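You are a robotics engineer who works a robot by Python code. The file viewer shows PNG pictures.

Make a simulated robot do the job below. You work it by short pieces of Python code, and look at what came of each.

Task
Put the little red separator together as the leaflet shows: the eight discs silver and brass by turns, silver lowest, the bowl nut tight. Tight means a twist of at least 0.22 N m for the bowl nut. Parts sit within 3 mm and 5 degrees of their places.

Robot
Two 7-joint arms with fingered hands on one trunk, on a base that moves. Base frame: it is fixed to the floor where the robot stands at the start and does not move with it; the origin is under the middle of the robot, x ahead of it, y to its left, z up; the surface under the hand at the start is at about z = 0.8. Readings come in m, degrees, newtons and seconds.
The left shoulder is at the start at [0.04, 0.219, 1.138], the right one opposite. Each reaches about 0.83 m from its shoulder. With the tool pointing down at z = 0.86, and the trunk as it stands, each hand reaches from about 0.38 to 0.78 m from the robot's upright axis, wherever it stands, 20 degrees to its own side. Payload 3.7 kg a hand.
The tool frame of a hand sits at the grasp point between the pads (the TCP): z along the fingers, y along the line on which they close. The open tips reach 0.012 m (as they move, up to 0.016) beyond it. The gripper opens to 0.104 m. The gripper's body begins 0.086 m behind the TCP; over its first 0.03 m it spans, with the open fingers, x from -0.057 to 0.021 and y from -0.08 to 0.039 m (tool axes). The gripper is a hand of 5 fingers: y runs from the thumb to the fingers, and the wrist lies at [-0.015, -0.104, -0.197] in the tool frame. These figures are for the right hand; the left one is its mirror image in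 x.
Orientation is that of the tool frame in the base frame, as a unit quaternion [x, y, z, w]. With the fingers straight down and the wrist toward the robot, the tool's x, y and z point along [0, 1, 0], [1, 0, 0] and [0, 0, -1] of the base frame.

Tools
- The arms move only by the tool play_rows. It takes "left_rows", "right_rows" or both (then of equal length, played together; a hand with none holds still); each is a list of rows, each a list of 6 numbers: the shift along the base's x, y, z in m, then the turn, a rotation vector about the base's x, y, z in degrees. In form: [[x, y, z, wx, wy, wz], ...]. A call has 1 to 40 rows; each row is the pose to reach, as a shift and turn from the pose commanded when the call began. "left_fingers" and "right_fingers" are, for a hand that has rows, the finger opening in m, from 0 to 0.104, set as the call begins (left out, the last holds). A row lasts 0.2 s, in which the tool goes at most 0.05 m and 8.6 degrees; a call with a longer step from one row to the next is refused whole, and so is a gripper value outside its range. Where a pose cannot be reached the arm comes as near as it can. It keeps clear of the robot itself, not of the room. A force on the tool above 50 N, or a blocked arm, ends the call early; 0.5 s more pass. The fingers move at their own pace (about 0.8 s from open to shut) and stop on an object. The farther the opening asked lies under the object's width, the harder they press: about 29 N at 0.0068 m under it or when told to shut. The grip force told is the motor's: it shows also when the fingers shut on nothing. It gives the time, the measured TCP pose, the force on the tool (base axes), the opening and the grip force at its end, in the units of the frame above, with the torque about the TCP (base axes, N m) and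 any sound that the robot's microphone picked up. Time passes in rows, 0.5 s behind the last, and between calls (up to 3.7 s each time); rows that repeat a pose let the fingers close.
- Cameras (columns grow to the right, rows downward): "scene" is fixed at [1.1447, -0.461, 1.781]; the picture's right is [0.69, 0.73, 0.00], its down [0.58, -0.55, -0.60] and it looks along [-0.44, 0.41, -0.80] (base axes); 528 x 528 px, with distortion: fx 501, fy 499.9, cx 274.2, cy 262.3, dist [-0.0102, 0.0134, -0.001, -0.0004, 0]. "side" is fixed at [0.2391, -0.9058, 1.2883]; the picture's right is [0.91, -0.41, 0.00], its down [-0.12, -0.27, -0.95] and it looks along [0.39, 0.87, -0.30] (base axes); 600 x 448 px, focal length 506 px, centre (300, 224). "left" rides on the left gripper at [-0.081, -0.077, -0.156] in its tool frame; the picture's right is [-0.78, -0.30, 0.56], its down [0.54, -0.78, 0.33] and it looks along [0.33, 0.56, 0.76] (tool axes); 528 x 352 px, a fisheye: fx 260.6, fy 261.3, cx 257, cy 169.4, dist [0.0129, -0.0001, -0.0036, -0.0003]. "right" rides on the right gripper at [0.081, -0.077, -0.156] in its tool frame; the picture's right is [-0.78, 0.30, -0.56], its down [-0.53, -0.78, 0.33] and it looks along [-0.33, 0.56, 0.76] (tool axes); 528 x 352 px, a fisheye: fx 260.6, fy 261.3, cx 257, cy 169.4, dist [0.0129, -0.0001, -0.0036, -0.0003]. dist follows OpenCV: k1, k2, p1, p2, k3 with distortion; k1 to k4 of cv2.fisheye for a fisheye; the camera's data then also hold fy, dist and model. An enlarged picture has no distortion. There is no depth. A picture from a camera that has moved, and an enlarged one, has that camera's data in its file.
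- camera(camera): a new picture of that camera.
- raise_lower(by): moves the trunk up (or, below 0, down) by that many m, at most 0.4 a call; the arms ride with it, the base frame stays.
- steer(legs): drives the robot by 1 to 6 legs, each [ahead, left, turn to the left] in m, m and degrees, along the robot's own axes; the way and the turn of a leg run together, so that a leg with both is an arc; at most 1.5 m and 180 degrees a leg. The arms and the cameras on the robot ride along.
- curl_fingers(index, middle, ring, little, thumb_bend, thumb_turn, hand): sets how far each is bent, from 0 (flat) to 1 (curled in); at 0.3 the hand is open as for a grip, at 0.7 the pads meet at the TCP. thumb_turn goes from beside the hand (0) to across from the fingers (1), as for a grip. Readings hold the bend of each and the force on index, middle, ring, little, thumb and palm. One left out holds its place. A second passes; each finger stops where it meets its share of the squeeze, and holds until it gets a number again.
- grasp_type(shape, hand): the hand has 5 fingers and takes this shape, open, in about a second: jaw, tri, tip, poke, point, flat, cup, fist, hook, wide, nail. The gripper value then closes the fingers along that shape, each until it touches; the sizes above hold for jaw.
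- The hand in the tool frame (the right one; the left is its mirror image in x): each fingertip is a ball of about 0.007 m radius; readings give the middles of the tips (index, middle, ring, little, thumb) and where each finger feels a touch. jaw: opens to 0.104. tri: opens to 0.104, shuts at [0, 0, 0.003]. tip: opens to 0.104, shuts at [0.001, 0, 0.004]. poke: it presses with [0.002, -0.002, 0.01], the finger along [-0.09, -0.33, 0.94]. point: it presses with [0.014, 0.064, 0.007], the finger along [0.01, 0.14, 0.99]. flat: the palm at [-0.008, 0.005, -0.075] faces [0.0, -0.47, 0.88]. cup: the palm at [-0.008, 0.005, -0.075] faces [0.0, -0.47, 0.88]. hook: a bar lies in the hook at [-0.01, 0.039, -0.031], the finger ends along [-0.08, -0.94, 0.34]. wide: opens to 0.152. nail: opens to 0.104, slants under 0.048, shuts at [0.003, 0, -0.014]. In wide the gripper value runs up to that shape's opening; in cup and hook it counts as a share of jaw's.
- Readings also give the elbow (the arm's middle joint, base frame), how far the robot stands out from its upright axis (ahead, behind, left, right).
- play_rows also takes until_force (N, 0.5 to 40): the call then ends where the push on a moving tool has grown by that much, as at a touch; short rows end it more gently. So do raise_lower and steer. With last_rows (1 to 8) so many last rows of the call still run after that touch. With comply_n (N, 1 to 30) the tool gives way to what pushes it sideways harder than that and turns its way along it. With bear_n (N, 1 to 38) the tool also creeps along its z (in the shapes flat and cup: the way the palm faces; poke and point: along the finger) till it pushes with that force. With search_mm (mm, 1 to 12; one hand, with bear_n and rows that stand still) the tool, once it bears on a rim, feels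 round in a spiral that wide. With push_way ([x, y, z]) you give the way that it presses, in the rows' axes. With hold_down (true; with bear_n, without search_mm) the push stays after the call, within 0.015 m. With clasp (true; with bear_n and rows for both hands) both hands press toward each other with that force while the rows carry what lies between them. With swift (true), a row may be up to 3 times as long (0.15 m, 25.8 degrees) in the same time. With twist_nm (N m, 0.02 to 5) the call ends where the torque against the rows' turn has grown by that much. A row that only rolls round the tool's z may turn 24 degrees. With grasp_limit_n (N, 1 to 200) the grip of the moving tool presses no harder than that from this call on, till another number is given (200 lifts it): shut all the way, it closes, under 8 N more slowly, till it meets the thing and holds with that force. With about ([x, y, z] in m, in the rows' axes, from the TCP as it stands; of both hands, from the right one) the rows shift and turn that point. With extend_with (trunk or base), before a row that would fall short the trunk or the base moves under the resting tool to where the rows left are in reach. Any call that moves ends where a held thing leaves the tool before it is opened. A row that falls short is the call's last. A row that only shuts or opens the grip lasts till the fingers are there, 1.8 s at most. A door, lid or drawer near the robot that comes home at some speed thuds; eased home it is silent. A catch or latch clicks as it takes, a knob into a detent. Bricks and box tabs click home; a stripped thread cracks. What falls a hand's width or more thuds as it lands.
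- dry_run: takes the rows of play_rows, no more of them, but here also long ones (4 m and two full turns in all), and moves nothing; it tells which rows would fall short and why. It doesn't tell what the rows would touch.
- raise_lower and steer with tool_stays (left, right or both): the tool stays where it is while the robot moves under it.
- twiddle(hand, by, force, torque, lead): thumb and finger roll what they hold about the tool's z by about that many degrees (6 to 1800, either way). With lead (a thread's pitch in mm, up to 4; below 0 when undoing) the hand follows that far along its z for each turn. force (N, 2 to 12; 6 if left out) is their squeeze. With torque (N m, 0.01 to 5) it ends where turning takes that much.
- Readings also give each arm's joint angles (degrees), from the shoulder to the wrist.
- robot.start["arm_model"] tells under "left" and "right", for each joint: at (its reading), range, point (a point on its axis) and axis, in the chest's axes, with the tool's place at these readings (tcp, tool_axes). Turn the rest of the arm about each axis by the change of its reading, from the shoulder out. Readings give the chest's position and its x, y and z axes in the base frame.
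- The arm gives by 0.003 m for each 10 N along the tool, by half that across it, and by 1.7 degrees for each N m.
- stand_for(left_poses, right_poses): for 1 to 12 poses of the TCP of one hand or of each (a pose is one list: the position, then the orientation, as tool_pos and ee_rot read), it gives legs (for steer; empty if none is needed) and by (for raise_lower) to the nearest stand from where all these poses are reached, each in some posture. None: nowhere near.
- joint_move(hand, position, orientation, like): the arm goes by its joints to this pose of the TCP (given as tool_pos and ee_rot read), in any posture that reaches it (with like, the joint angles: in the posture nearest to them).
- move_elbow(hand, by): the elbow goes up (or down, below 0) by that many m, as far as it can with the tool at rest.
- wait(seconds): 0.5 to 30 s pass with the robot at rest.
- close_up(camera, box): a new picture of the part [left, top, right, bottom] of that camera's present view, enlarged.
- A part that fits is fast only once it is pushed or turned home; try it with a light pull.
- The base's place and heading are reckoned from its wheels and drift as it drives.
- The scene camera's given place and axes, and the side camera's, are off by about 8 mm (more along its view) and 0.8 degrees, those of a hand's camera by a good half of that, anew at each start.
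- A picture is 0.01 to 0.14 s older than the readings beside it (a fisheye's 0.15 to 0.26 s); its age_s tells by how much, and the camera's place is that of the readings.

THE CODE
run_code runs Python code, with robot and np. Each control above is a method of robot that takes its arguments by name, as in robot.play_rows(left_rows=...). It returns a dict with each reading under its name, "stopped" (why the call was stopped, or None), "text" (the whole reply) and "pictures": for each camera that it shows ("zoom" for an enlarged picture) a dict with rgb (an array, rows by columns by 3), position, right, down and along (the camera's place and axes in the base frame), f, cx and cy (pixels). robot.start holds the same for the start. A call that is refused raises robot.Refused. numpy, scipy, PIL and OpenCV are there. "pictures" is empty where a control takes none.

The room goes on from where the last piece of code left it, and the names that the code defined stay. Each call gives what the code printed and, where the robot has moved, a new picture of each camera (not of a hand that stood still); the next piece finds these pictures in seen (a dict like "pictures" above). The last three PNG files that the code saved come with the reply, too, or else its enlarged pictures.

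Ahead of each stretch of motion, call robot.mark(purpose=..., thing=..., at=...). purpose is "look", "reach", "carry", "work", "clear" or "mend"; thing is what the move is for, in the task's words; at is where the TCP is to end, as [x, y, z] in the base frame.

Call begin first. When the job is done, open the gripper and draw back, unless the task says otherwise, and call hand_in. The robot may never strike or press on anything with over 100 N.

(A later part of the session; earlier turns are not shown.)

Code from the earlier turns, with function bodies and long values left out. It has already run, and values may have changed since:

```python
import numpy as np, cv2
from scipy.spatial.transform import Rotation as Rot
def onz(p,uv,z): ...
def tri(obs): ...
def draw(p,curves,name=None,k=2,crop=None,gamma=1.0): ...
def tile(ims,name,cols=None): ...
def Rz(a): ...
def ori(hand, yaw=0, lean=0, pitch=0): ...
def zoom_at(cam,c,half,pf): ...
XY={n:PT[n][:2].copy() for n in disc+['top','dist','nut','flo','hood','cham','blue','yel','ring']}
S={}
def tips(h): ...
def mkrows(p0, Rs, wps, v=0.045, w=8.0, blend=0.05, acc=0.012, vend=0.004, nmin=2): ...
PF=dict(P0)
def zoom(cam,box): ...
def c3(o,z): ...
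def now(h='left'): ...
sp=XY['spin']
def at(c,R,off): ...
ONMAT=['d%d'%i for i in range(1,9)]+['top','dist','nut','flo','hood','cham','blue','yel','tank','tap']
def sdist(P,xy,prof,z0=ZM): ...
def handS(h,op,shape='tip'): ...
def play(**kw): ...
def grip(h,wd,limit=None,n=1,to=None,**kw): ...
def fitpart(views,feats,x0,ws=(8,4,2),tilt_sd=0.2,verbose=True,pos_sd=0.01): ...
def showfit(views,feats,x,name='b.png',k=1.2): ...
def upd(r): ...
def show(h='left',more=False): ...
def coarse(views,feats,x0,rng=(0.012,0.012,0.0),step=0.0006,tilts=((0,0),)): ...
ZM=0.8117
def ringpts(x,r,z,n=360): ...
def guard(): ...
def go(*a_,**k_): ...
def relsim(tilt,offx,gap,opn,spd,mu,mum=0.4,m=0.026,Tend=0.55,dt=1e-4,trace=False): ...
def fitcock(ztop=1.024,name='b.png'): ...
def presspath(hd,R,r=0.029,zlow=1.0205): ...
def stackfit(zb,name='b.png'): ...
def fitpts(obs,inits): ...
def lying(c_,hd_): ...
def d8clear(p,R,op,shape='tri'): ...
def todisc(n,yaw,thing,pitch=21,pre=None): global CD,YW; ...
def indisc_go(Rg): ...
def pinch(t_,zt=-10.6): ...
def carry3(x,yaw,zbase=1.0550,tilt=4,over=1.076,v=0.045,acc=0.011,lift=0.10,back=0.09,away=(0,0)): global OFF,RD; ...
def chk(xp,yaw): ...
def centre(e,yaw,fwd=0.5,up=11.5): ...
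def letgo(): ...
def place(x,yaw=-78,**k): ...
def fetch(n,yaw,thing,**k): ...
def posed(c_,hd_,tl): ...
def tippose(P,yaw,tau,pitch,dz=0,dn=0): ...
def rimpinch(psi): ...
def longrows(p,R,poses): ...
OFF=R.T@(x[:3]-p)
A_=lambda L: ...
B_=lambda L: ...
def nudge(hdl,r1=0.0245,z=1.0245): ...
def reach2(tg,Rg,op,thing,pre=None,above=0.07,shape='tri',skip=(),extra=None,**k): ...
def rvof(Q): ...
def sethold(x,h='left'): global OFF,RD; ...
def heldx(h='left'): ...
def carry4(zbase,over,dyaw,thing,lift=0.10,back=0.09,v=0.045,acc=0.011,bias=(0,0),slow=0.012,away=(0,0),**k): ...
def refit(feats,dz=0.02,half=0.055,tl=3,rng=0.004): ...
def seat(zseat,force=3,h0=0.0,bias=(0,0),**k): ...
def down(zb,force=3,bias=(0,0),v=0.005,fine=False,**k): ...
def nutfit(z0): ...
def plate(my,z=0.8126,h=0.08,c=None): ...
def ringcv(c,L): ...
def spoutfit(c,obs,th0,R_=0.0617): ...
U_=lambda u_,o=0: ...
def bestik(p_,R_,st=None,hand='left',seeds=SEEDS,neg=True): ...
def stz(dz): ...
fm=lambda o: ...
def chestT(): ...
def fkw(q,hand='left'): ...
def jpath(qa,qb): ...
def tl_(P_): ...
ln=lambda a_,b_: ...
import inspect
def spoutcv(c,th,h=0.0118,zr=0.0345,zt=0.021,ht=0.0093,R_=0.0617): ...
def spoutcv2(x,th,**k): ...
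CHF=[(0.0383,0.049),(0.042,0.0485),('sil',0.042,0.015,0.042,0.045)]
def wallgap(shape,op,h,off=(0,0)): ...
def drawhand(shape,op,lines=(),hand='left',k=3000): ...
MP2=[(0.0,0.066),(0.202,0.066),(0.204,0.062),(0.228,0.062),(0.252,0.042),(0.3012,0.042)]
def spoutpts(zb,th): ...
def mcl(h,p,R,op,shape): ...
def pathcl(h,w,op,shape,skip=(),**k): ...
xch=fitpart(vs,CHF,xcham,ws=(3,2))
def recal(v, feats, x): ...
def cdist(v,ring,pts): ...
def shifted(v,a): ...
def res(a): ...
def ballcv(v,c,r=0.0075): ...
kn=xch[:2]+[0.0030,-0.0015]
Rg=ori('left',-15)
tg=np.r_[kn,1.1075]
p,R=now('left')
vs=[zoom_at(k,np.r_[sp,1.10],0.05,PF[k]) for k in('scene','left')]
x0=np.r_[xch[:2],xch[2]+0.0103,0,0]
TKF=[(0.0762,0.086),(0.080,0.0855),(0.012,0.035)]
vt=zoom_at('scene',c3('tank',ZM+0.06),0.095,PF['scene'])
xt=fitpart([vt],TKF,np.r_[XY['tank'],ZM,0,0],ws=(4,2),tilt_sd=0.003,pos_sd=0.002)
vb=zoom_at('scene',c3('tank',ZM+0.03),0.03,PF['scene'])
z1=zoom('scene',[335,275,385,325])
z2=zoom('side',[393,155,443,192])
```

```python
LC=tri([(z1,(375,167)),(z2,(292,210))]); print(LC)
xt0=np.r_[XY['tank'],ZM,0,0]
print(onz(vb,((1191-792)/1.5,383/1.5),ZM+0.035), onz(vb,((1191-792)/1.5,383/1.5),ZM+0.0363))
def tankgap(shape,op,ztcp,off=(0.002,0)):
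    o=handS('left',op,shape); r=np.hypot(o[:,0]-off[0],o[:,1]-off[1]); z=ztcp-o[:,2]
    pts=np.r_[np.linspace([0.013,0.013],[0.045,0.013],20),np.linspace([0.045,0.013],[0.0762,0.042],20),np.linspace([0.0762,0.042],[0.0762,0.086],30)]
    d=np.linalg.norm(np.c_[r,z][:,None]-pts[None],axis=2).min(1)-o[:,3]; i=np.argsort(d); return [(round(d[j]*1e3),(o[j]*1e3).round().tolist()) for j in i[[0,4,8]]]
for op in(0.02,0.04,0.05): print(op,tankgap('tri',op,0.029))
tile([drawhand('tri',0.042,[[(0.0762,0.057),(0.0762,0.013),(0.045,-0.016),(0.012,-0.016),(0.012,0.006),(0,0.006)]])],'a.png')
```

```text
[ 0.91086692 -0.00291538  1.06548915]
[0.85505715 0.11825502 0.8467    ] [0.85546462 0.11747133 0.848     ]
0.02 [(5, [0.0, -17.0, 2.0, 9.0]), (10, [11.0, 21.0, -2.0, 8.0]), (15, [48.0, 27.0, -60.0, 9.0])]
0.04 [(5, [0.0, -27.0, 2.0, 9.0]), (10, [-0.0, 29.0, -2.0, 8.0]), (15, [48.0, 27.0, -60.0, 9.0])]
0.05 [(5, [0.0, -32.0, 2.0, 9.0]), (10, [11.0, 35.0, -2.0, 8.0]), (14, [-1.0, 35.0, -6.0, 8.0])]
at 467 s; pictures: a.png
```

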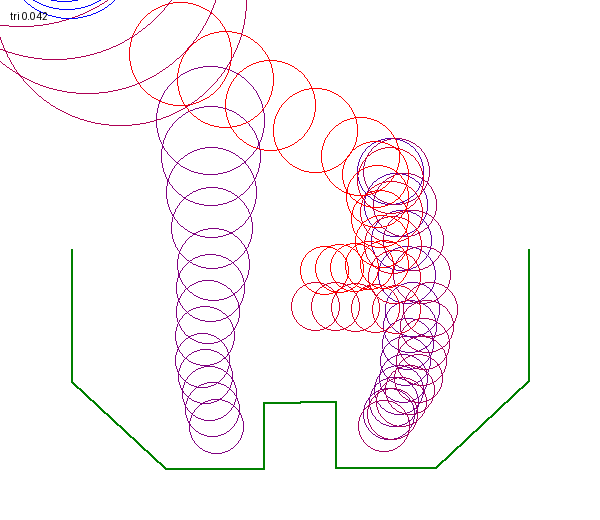

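```python
ex=Rz(15.1)[:,0]; ey=Rz(15.1)[:,1]
LFP=np.array([LC-ex*0.145*t_-np.array([0,0,0.2649*t_])-ey*s_ for t_ in np.linspace(0,1,30) for s_ in np.linspace(0,0.42,30)])
def lfcl(h,p,R,op,shape):
    o=handS(h,op,shape); P=o[:,:3]@R.T+p; return round((np.linalg.norm(P[:,None]-LFP[None],axis=2).min(1)-o[:,3]).min()*1e3)
XY['tank']=np.array([0.8551,0.1182])
p,R=now('left'); Rg=ori('left',0); tgt=at(np.r_[XY['tank'],ZM+0.029],Rg,[0.002,0,0])
w=[(p+[0,0,0.05],R,0.025),(np.array([0.74,0.02,1.13]),Rg,0.1),(tgt+[-0.005,-0.005,0.115],Rg)]
rows=mkrows(p,R,w,acc=0.013,vend=0.004)
print([(mcl('left',p+r_[:3],Rot.from_rotvec(np.radians(r_[3:])).as_matrix()@R,0.01,'tip'),lfcl('left',p+r_[:3],Rot.from_rotvec(np.radians(r_[3:])).as_matrix()@R,0.01,'tip')) for r_ in rows])
print(lfcl('left',tgt+[0,0,0.115],Rg,0.104,'tri'),lfcl('left',tgt,Rg,0.04,'tri'))
r=robot.dry_run(left_rows=longrows(p,R,[(w_[0],w_[1]) for w_ in w]+[(tgt,Rg),(tgt+[-0.02,0,0.15],Rg),(np.r_[sp,1.19],ori('left',-15)),(np.r_[sp,1.135],ori('left',-15))])); print(r['text'][:200])
robot.mark(purpose='reach',thing='tank',at=tgt.tolist())
go('left',w,check=True,acc=0.013,vend=0.004)
v=zoom_at('scene',np.r_[sp,1.10],0.05,PF['scene']); v2=zoom_at('side',np.r_[sp,1.10],0.05,PF['side'])
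xch2=fitpart([v2,v],CHF,xch,ws=(3,2))
x0=np.r_[xch2[:2],xch2[2]+0.0103,0,0]
tile([draw(v,[ringpts(xch2,0.0383,0.049,120),ringpts(x0,0.035,0.013,120),ringpts(x0,0.008,0.0263,40)],k=1.7)],'b.png')
```

```text
[(-7, 250), (15, 260), (31, 260), (31, 236), (60, 212), (99, 188), (136, 164), (153, 141), (148, 122), (146, 103), (151, 92), (163, 88), (174, 91), (177, 95), (178, 96)]
100 79
every row is in reach
left fingertips at the last pose, as now bent (base frame): [[0.679, -0.198, 1.131], [0.667, -0.185, 1.182], [0.668, -0.168, 1.191], [0.67, -0.157, 1.197], [0.656, -0.191, 1.131]
go n=15 err [-0.5  2.3 -0.7] [ 0.1 -0.3  0. ] | t 470.7 stop None left pos [0.8496 0.1135 0.955 ] F [-0.2, -0.6, 0.1] Fmean None M [0.01, 0.07, -0.03] w 0.0079 g 0.1 ff [0.0, 0.1, 0.0, 0.0, 0.1, 0.0] q [94, 44, -108, 68, 66, -53, 58] 
fit [ 667.  -193.3 1063.7] tilt [ 0. -0.] med 0.35 n 321 | to spindle [0.8 1.1]
at 471 s; pictures: scene, left, side, b.png
```

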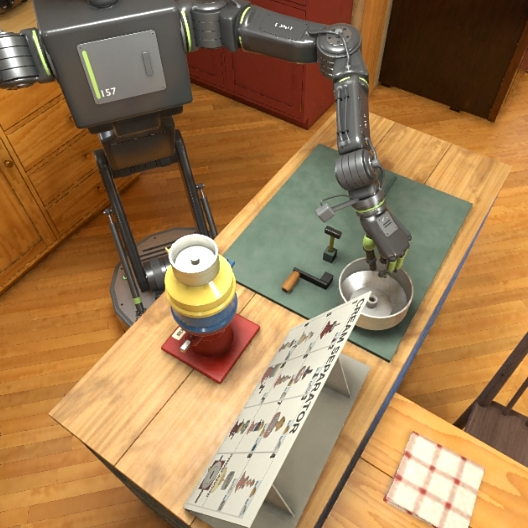

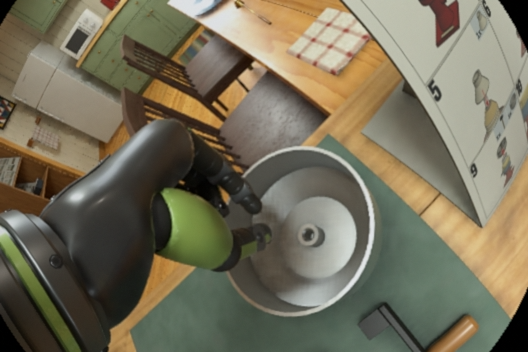

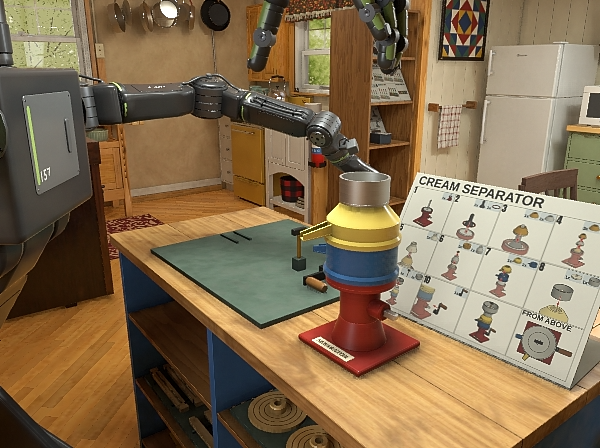

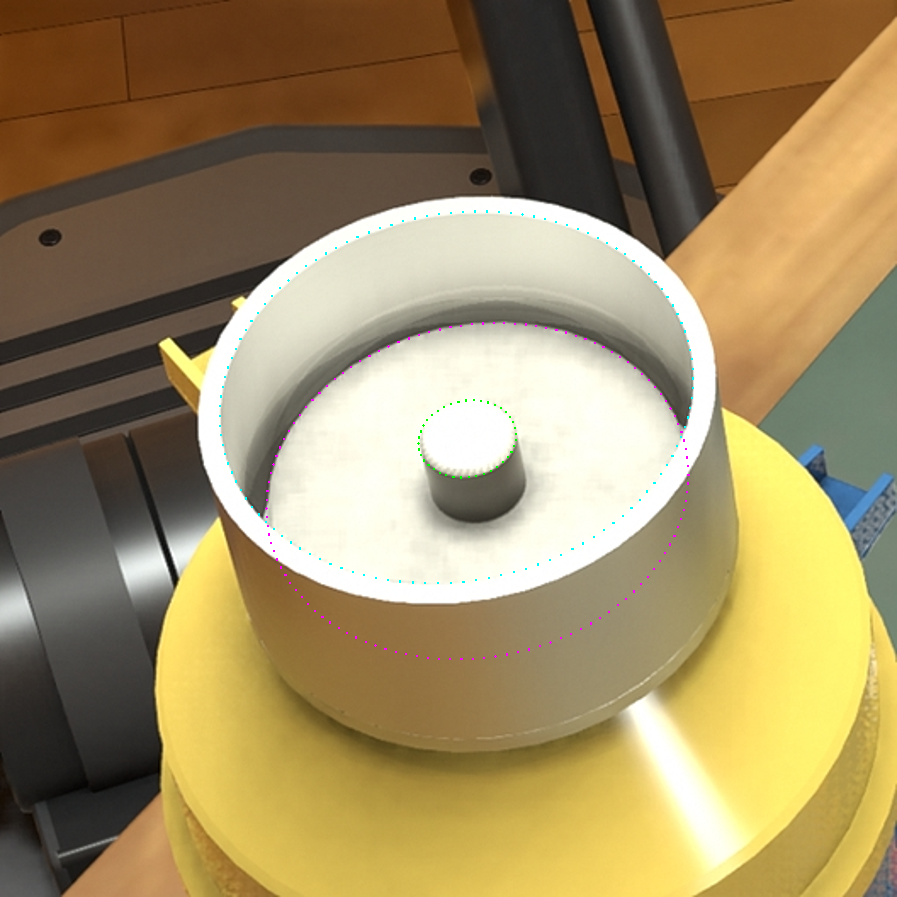

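```python
HC2={'pose':now('left'),'crank':robot.close_up(camera='left',box=[350,260,500,351])['pictures']['zoom']}
upd(robot.grasp_type(shape='tri',hand='left'))
go('left',[(tgt+[0,0,0.06],Rg,0.02),(tgt,Rg)],fingers=0.042,v=0.022,acc=0.005,vend=0.002,tail=1)
print(S['left_fingertips'])
vs=[zoom_at(k,np.r_[XY['tank'],ZM+0.035],0.04,PF[k]) for k in('scene','left')]
T_=tips('left')[[0,1,4]]
xt0=np.r_[XY['tank'],ZM,0,0]
tile([draw(v,[ringpts(xt0,0.012,0.035,60)]+[ballcv(v,c_,0.007) for c_ in T_],k=1.5) for v in vs],'a.png')
```

```text
go n=11 err [-1.  -1.3 -1.8] [-0.  -0.2 -0. ] | t 474.6 stop None left pos [0.8541 0.1149 0.8389] F [-0.7, 0.5, -1.3] Fmean None M [-0.03, 0.0, 0.0] w 0.0412 g 0.2 ff [0.0, 0.0, 0.0, 0.0, 0.0, 0.0] q [81, 38, -110, 56, 62, -40, 63] 
[[-0.0098, 0.028, 0.0042], [0.0086, 0.0292, 0.0046], [0.0252, -0.0067, -0.0551], [0.0366, -0.008, -0.0617], [0.0, -0.0287, 0.0038]]
at 475 s; pictures: scene, left, side, a.png
```

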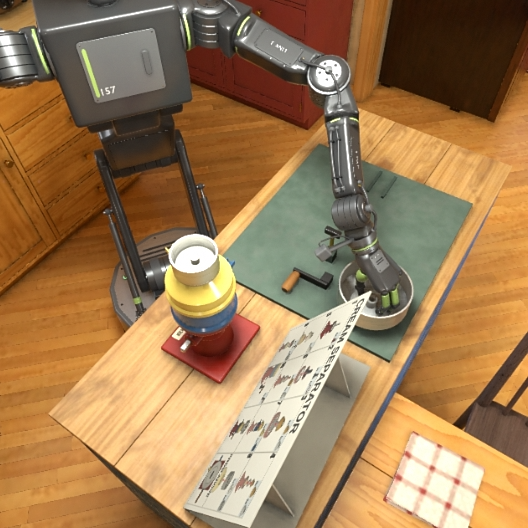

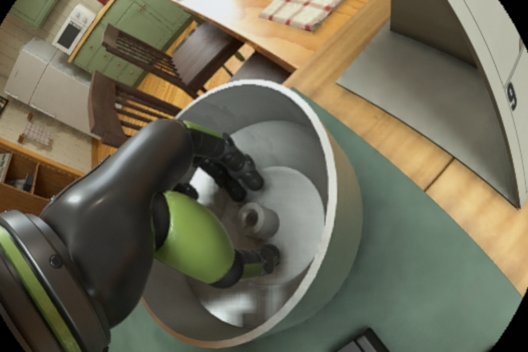

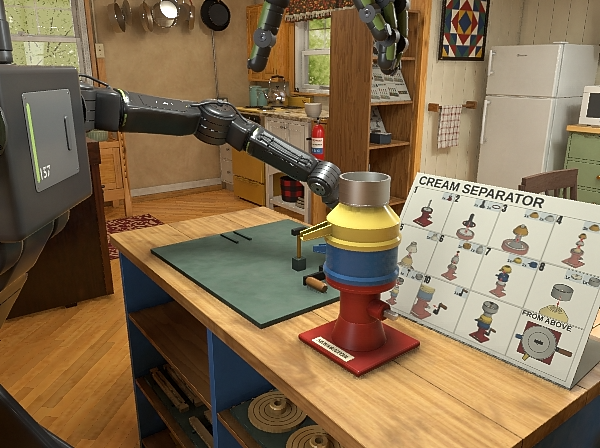

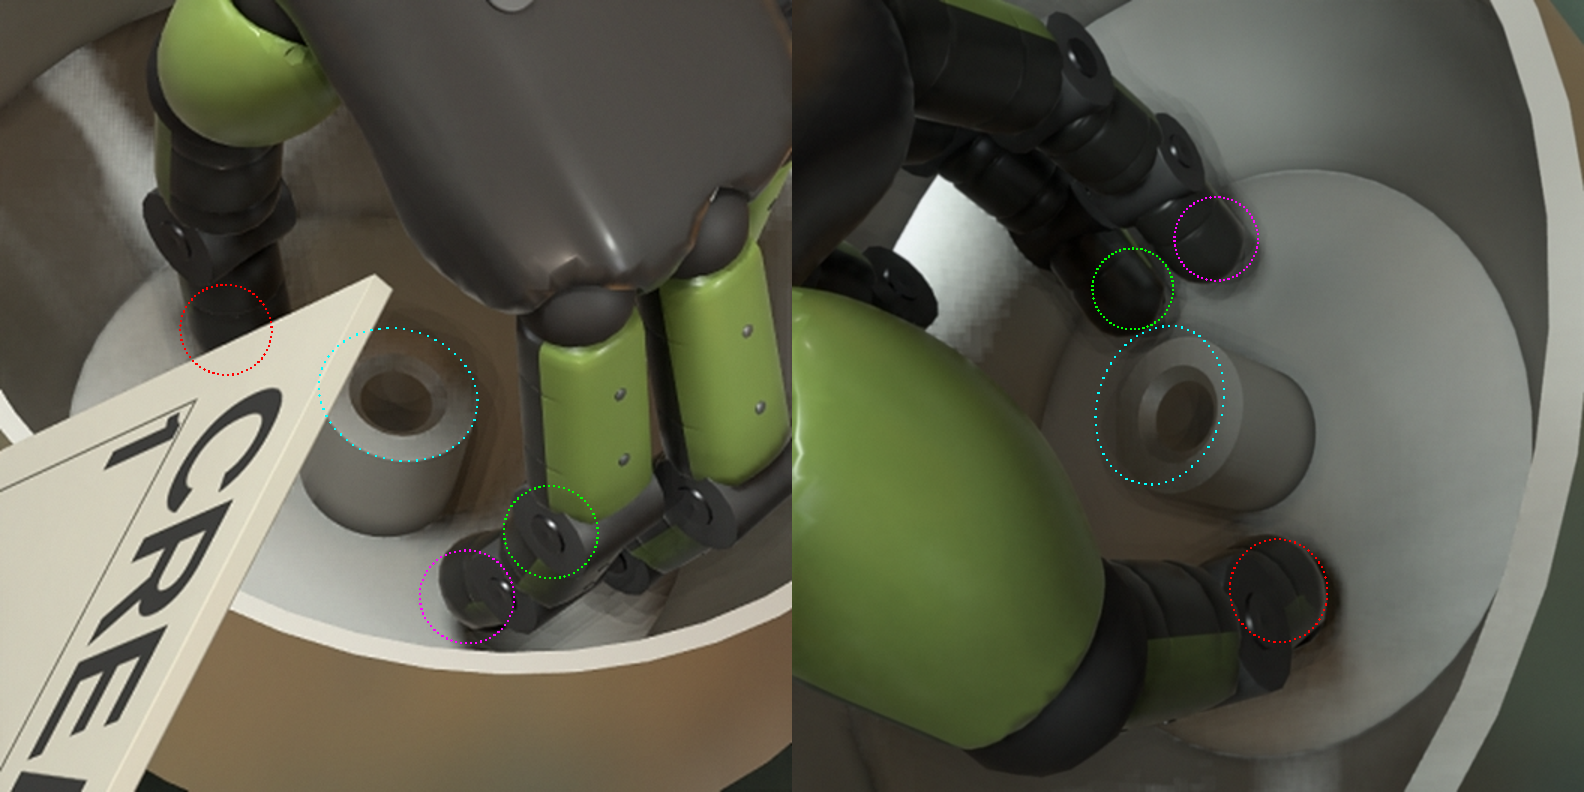

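```python
robot.mark(purpose='reach',thing='tank',at=np.r_[XY['tank'],ZM+0.028].tolist())
grip('left',0.006,limit=16,n=5,to=now('left')[0]+[0,0.0024,-0.001])
vs=[zoom_at(k,np.r_[XY['tank'],ZM+0.06],0.095,PF[k]) for k in('scene','left')]
xt1=fitpart(vs[:1],TKF[:2],np.r_[XY['tank'],ZM+0.0005,0,0],ws=(4,2),tilt_sd=0.003,pos_sd=0.002)
showfit(vs,TKF,xt1,'b.png',1.5)
```

```text
t 476.1 stop None left pos [0.8566 0.1181 0.8394] F [1.1, -0.8, 0.5] Fmean [-0.02, 0.03, 0.02] M [0.01, 0.0, 0.01] w 0.0185 g 11.5 ff [5.6, 4.0, 0.0, 0.1, 8.2, 0.1] q [81, 38, -110, 56, 62, -40, 62] touch [[-0.0064, 0.0115, 0.0038], [0.0055, 0.0102, 0.0025], None, None, [-0.0012, -0.0098, 0.0019]]
  tips [-0.0074, 0.0173, 0.0037] [0.0089, 0.0139, 0.0029] [0.0001, -0.015, 0.0025]
fit [854.2 119.7 812. ] tilt [ 1.1 -0.1] med 0.66 n 81 | to spindle [187.9 314.2]
at 476 s; pictures: scene, left, side, b.png
```

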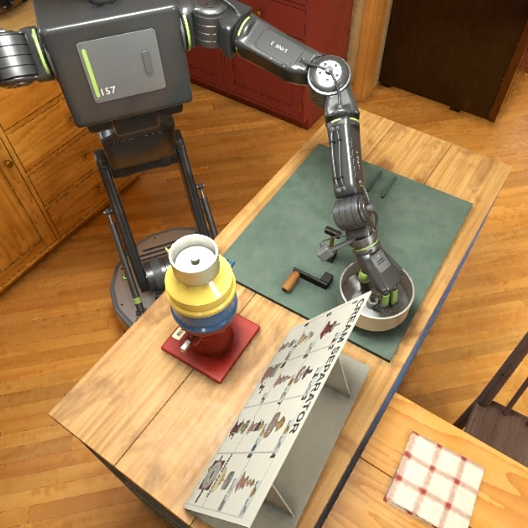

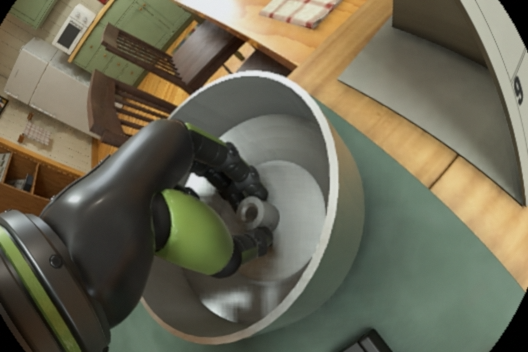

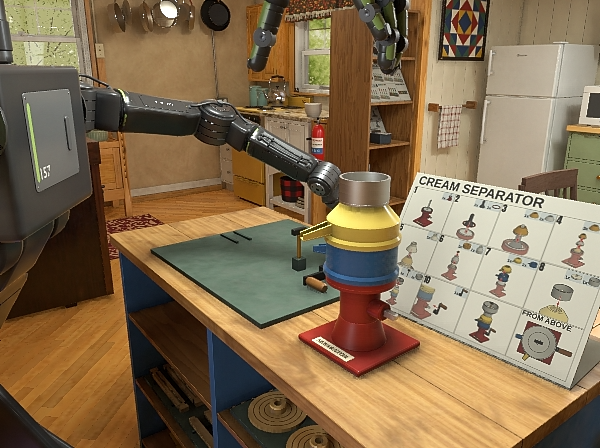

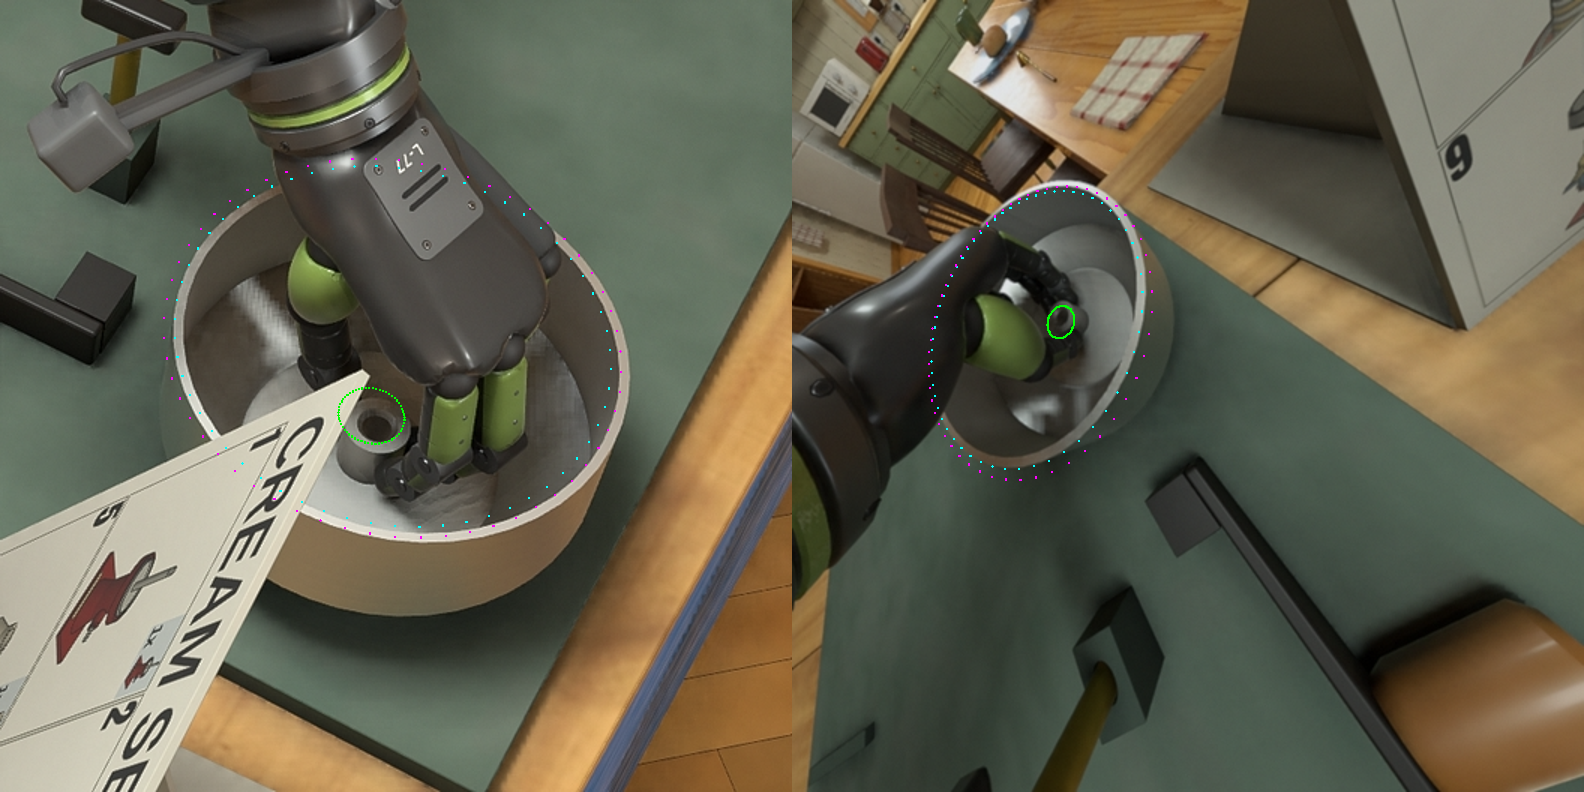

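```python
p,R=now('left')
sethold(np.r_[(p+R@[-0.002,0.0023,0])[:2],ZM,0,0]); print(OFF.round(4))
TKP=np.array([[r_*np.cos(t_),r_*np.sin(t_),z_] for r_,z_ in [(0.038,0),(0.047,0.008),(0.063,0.024),(0.08,0.04),(0.08,0.063),(0.08,0.086)] for t_ in np.linspace(0,2*np.pi,60)])
def tankpath(w,**k):
    p,R=now('left'); out=[]
    for r_ in mkrows(p,R,w,**k):
        q_=p+r_[:3]; R_=Rot.from_rotvec(np.radians(r_[3:])).as_matrix()@R; P=TKP+q_+R_@OFF
        out.append((round(sdist(P,sp,MP2,0.8117).min()*1e3),round(np.linalg.norm(P[:,None]-LFP[None],axis=2).min()*1e3),round(sdist(P,XY['tap'],[(0,0.022),(0.107,0.022)],0.8117).min()*1e3),lfcl('left',q_,R_,0.02,'tri')))
    print(out)
Rt=Rz(-12)@R; tg=at(np.r_[xch2[:2],1.124],Rt,OFF)
w=[(p+[-0.03,0.005,0.17],R,0.09),(tg+[0.055,0.14,0.016],Rt,0.08),(tg+[0,0,0.012],Rt,0.012),(tg,Rt)]
tankpath(w,v=0.042,acc=0.009,vend=0.002)
```

```text
[-0.002   0.0022  0.0277]
[(219, 64, 63, 81), (218, 61, 60, 88), (217, 58, 56, 100), (215, 56, 51, 109), (210, 55, 63, 107), (199, 52, 84, 105), (182, 49, 103, 105), (162, 51, 124, 103), (138, 60, 148, 106), (119, 78, 176, 118), (90, 105, 207, 139), (69, 133, 237, 165), (55, 159, 265, 191), (34, 182, 291, 215), (25, 200, 314, 234), (24, 214, 333, 249), (23, 226, 348, 261), (20, 230, 353, 266), (13, 228, 350, 263), (11, 227, 348, 263)]
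at 476 s; pictures: none, as the robot has not moved
```

```python
ONMAT.remove('tank')
robot.mark(purpose='carry',thing='tank',at=tg.tolist())
r=go('left',w,check=True,v=0.042,acc=0.009,vend=0.002,tail=1)
print(S['left_fingertips'])
TKF2=[(0.0762,0.086),(0.080,0.0855),('sil',0.080,0.045,0.080,0.083)]
x=refit(TKF2,dz=0.04,half=0.11,tl=5,rng=0.006); print(x.round(4),np.degrees(x[3:5]).round(1),((x[:2]-sp)*1e3).round(1))
```

```text
go n=21 err [ 0.   1.2 -1.6] [-0.1 -0.   0.1] | t 481.3 stop None left pos [ 0.6652 -0.1897  1.1501] F [-0.1, 0.5, -2.9] Fmean None M [-0.02, 0.01, 0.0] w 0.0102 g 15.6 ff [14.1, 0.6, 0.0, 0.1, 13.6, 0.1] q [113, 10, -99, 73, 77, -81, 74] touch [[-0.0074, 0.0134, 0.0054], [0.0028, 0.0054, 0.003], None, None, [-0.0013, -0.0071, 0.0026]]
[[-0.0068, 0.0173, 0.0046], [0.0084, 0.0074, 0.003], [0.0253, -0.0053, -0.0662], [0.0373, -0.0053, -0.0696], [0.0, -0.0117, 0.0035]]
fit [ 667.1 -195.6 1117.1] tilt [6.7 0.1] med 0.67 n 207 | to spindle [ 0.8 -1.2]
pred diff [ 0.  -3.4 -5.3]
[ 0.6671 -0.1956  1.1171  0.1177  0.0022] [6.7 0.1] [ 0.8 -1.2]
at 481 s; pictures: scene, left, side, b.png
```

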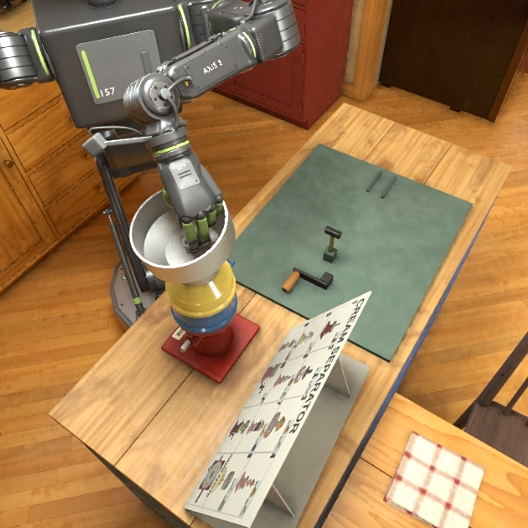

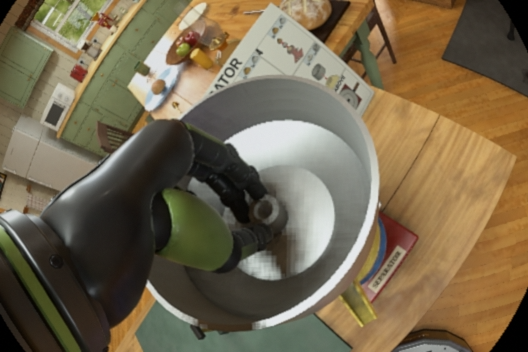

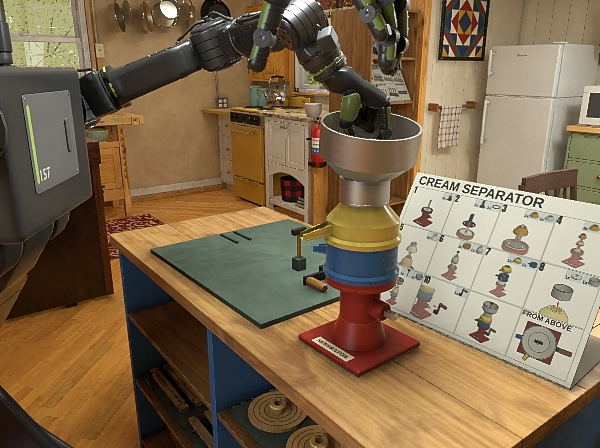

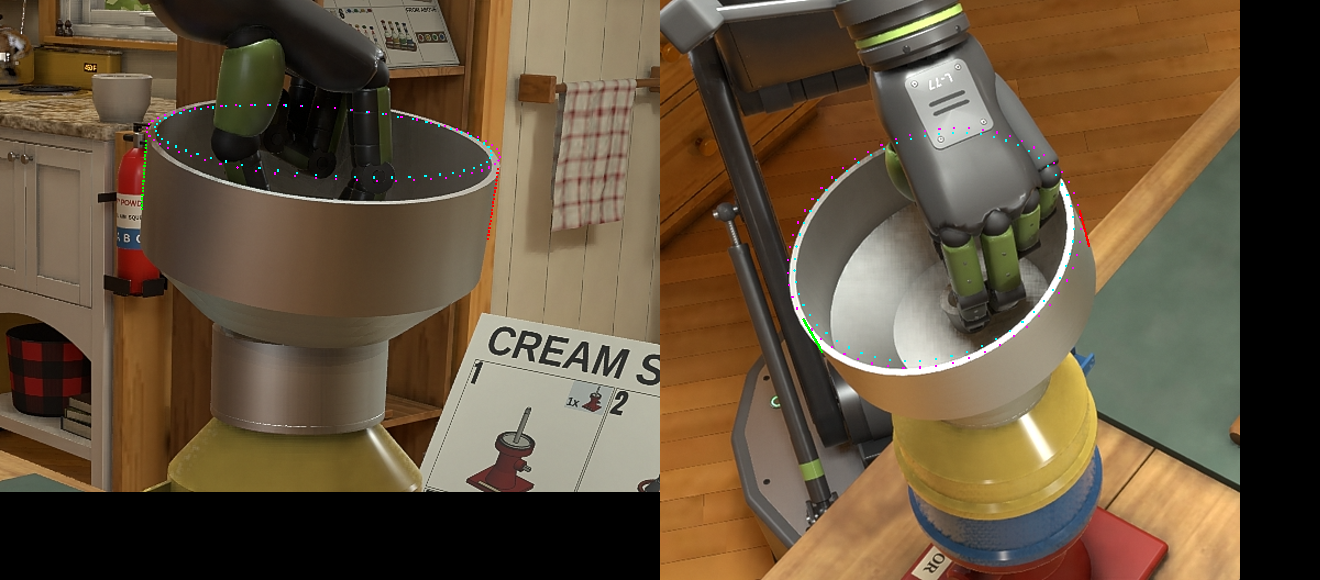

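```python
vs=[zoom_at(k,np.r_[sp,1.16],0.10,PF[k]) for k in('side','scene')]
x0=np.array([0.667,-0.194,1.117,np.radians(11),np.radians(2)])
ts=[(i,j) for i in(8,10,12,14,16) for j in(-4,-2,0,2,4)]
x=fitpart(vs,TKF2,coarse(vs,TKF2,x0[:3],(0.007,0.007,0.006),step=0.001,tilts=ts),ws=(5,3,2))
showfit(vs,TKF2,x,'b.png',1.5)
v=zoom_at('side',np.r_[sp,1.115],0.05,PF['side']); tile([draw(v,[],k=2,gamma=0.7)],'a.png')
```

```text
fit [ 668.2 -190.9 1115.5] tilt [11.5 -1.4] med 0.34 n 288 | to spindle [1.9 3.6]
at 481 s; pictures: b.png, a.png
```

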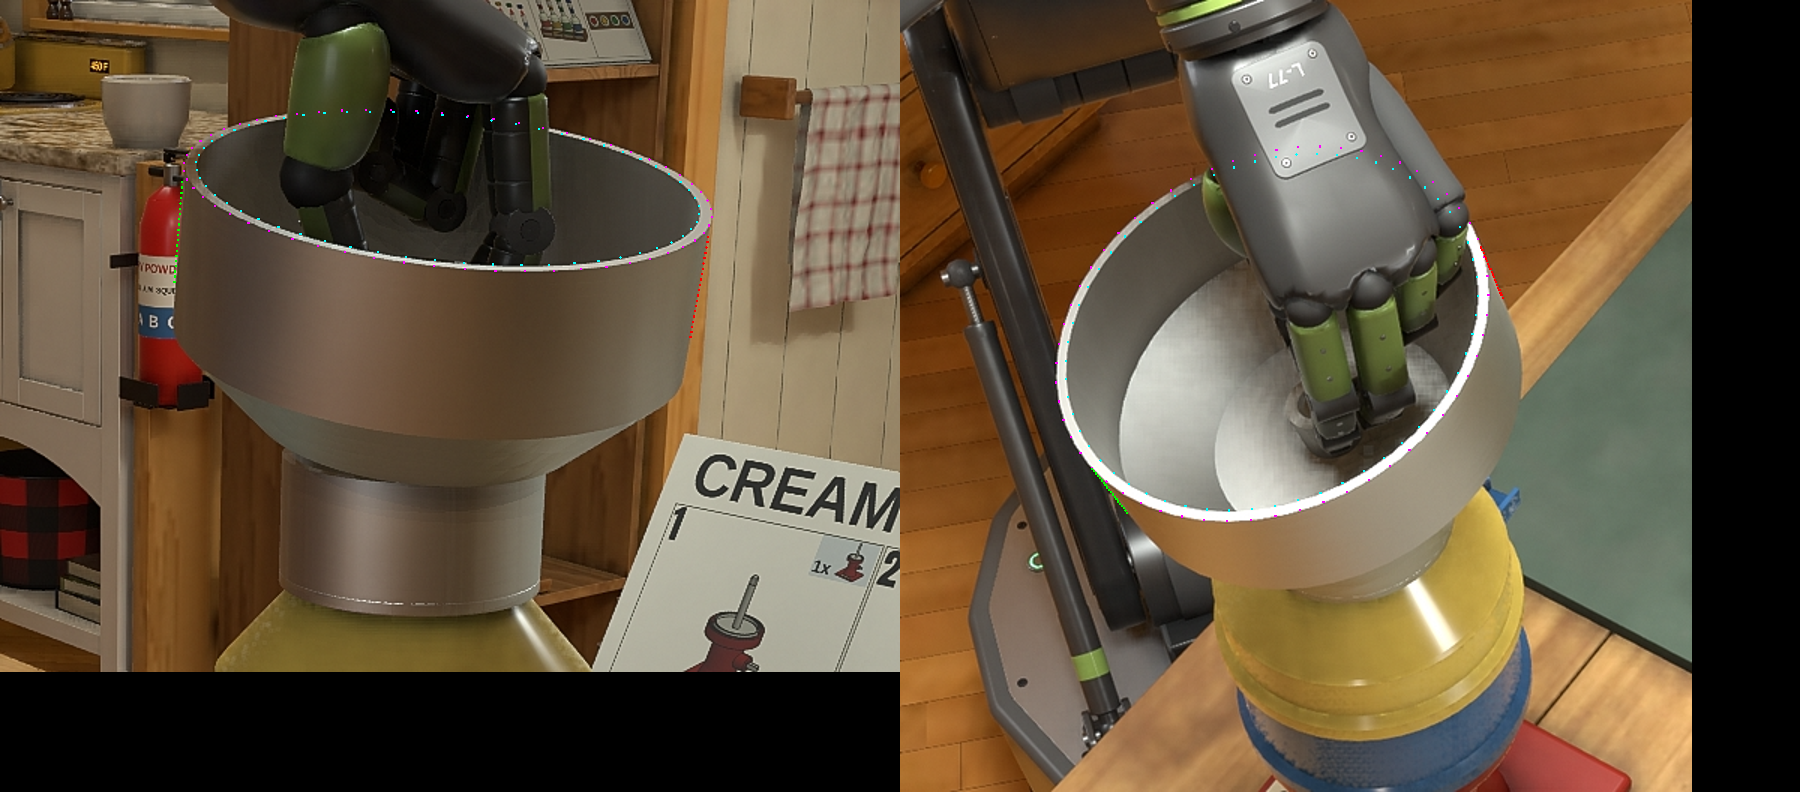

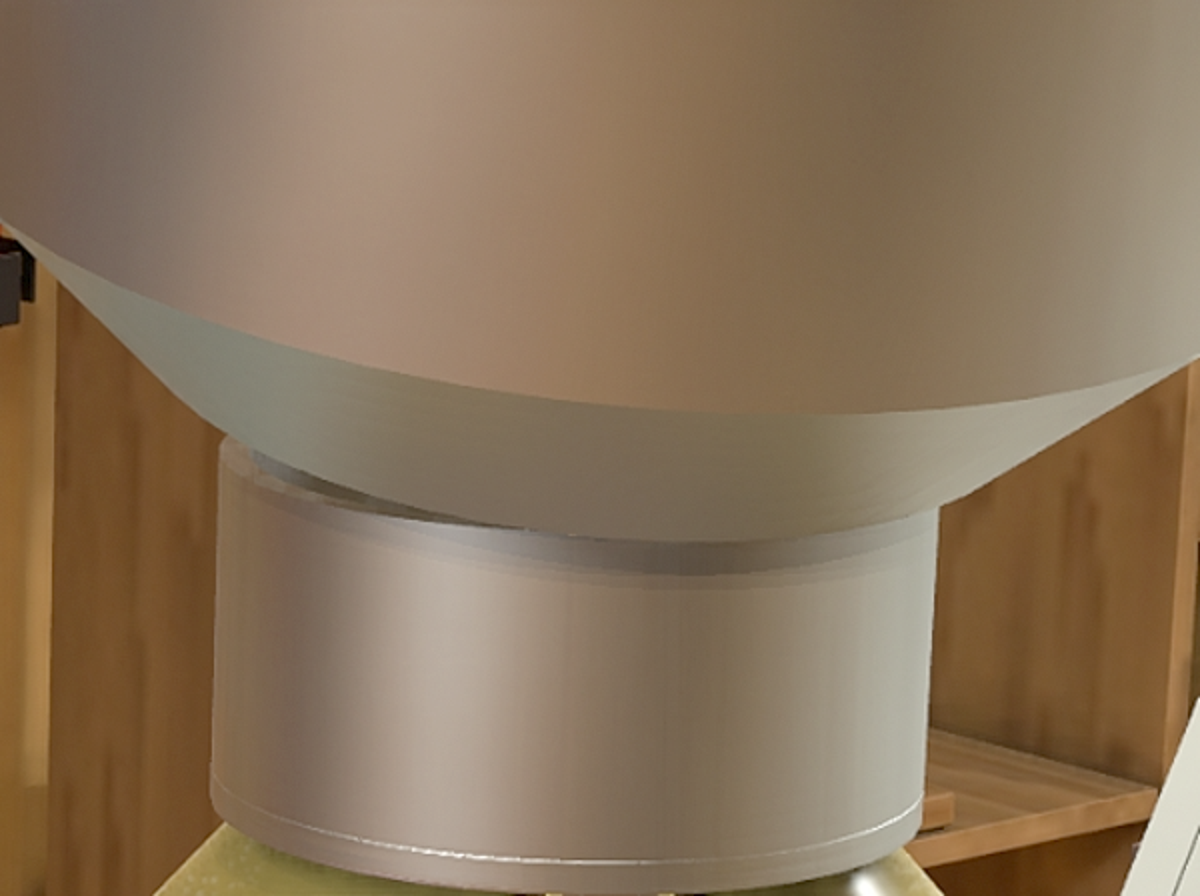

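```python
sethold(x); print(OFF.round(4))
robot.mark(purpose='carry',thing='tank',at=np.r_[sp,1.138].tolist())
r=down(1.101,force=4.5,bias=tuple(xch2[:2]-sp),v=0.004,w=3)
print(r['stopped'],S['left_fingertips'])
vs=[zoom_at(k,np.r_[sp,1.15],0.10,PF[k]) for k in('side','scene')]
xp=heldx(); ts=[(i,j) for i in(-3,0,3,6) for j in(-3,0,3)]
x=fitpart(vs,TKF2,coarse(vs,TKF2,xp[:3],(0.005,0.005,0.005),step=0.001,tilts=ts),ws=(5,3,2))
showfit(vs,TKF2,x,'b.png',1.5)
```

```text
[-0.0005  0.0029  0.0346]
>> stopped in row 8 (left hand): the force on the tool changed by as much as was asked; the commanded pose now lies on the row's line, as far along as the tool got
go n=8 err [ 1.2 -0.3  3. ] [0.1 0.3 0.1] | t 483.7 stop stopped in row 8 (left hand): the force on the tool changed by as much as was asked; the commanded pose now lies on the row's line, as far along as the tool got left pos [ 0.6662 -0.1856  1.1378] F [0.0, 0.1, -2.0] Fmean None M [0.03, 0.01, 0.01] w 0.0109 g 15.7 ff [13.1, 0.0, 0.0, 0.0, 13.3, 0.0] q [110, 18, -97, 83, 74, -72, 82] touch [[-0.0095, 0.0134, 0.0044], None, None, None, [-0.0021, -0.008, 0.0033]]
base [ 0.6681 -0.1935  1.104   0.0026  0.0054]
stopped in row 8 (left hand): the force on the tool changed by as much as was asked; the commanded pose now lies on the row's line, as far along as the tool got [[-0.0104, 0.0176, 0.0043], [0.0089, 0.0068, 0.0021], [0.0253, -0.0053, -0.0662], [0.0373, -0.0053, -0.0696], [0.0, -0.0117, 0.0035]]
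fit [ 666.1 -193.8 1104.5] tilt [ 0.1 -0.1] med 0.32 n 285 | to spindle [-0.2  0.6]
at 484 s; pictures: scene, left, side, b.png
```

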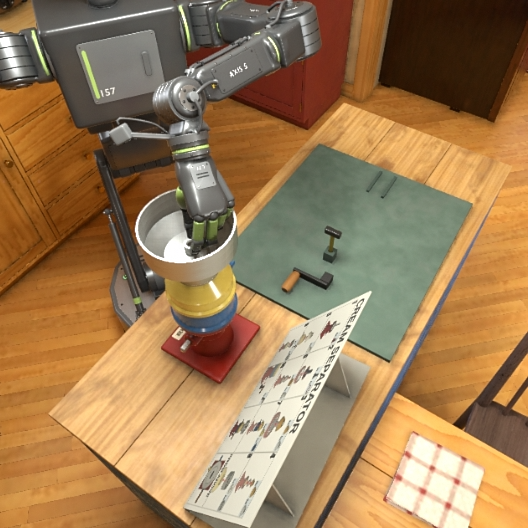

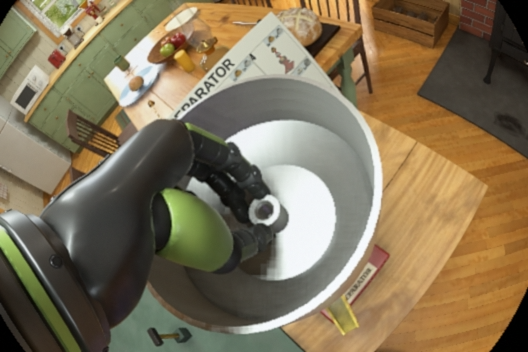

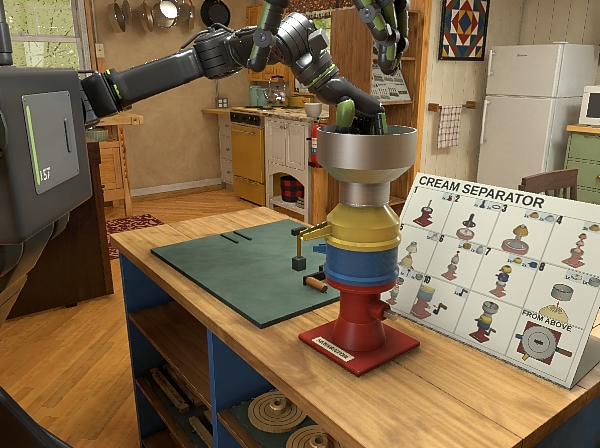

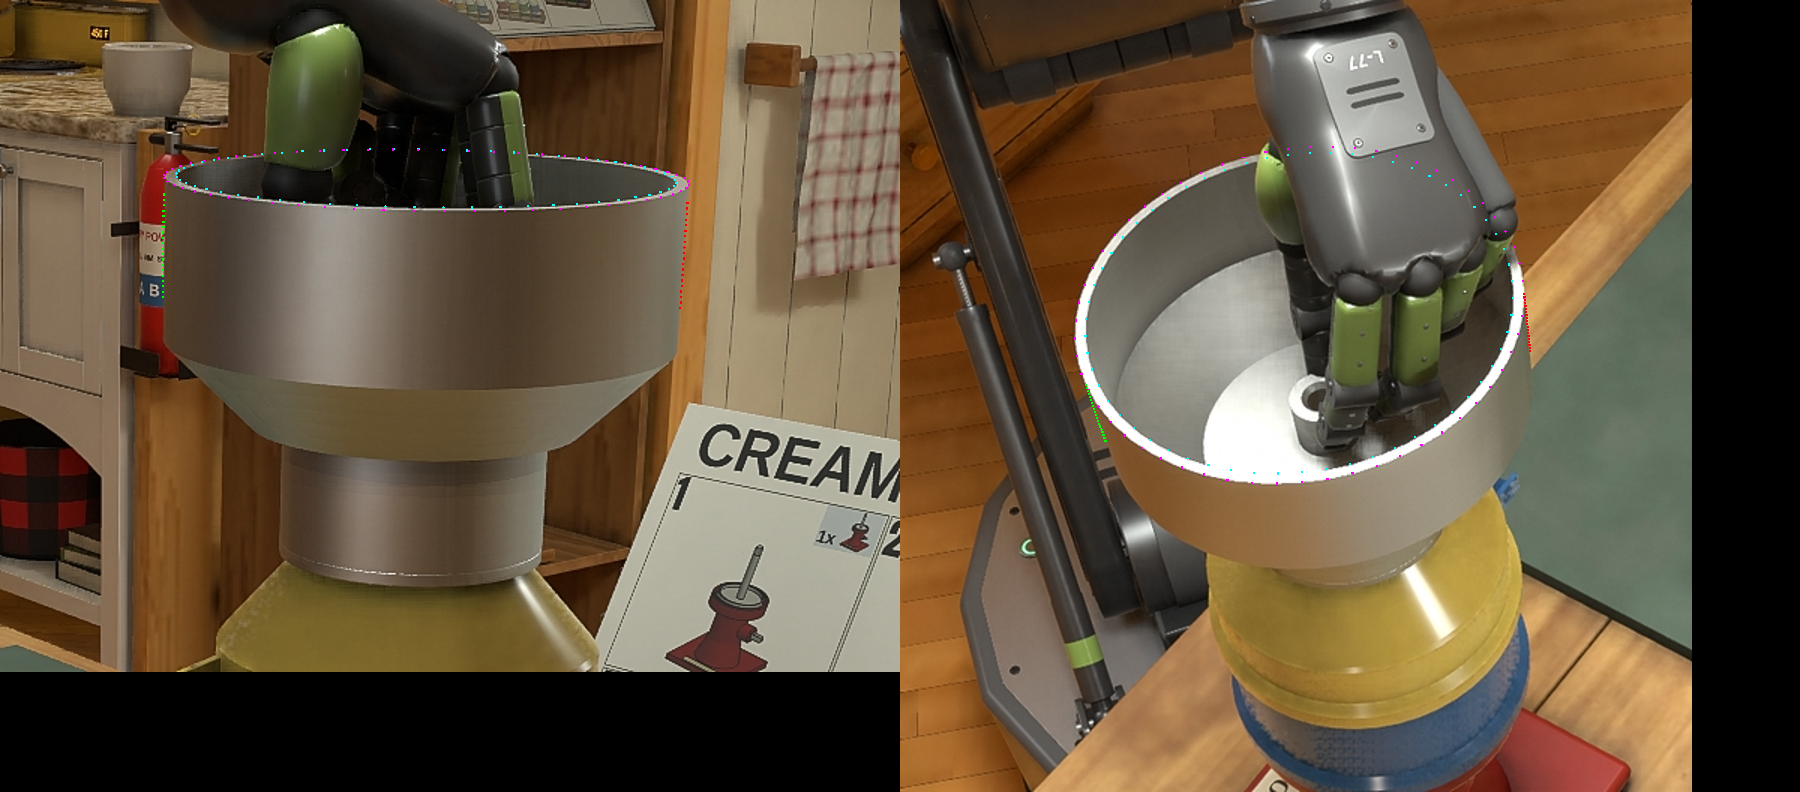

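```python
xtank=x.copy()
vT=[zoom_at(k,np.r_[XY['tap'],0.868],0.062,PF[k]) for k in('side','scene')]
vB=[zoom_at(k,np.r_[XY['tap'],0.908],0.03,PF[k]) for k in('side','scene')]
tile([draw(v,[],k=1.5,gamma=0.7) for v in vT],'a.png'); tile([draw(v,[],k=1.5,gamma=0.6) for v in vB],'b.png')
print([v['rgb'].shape for v in vT+vB])
```

```text
[(448, 600, 3), (528, 528, 3), (448, 600, 3), (528, 528, 3)]
at 484 s; pictures: a.png, b.png
```

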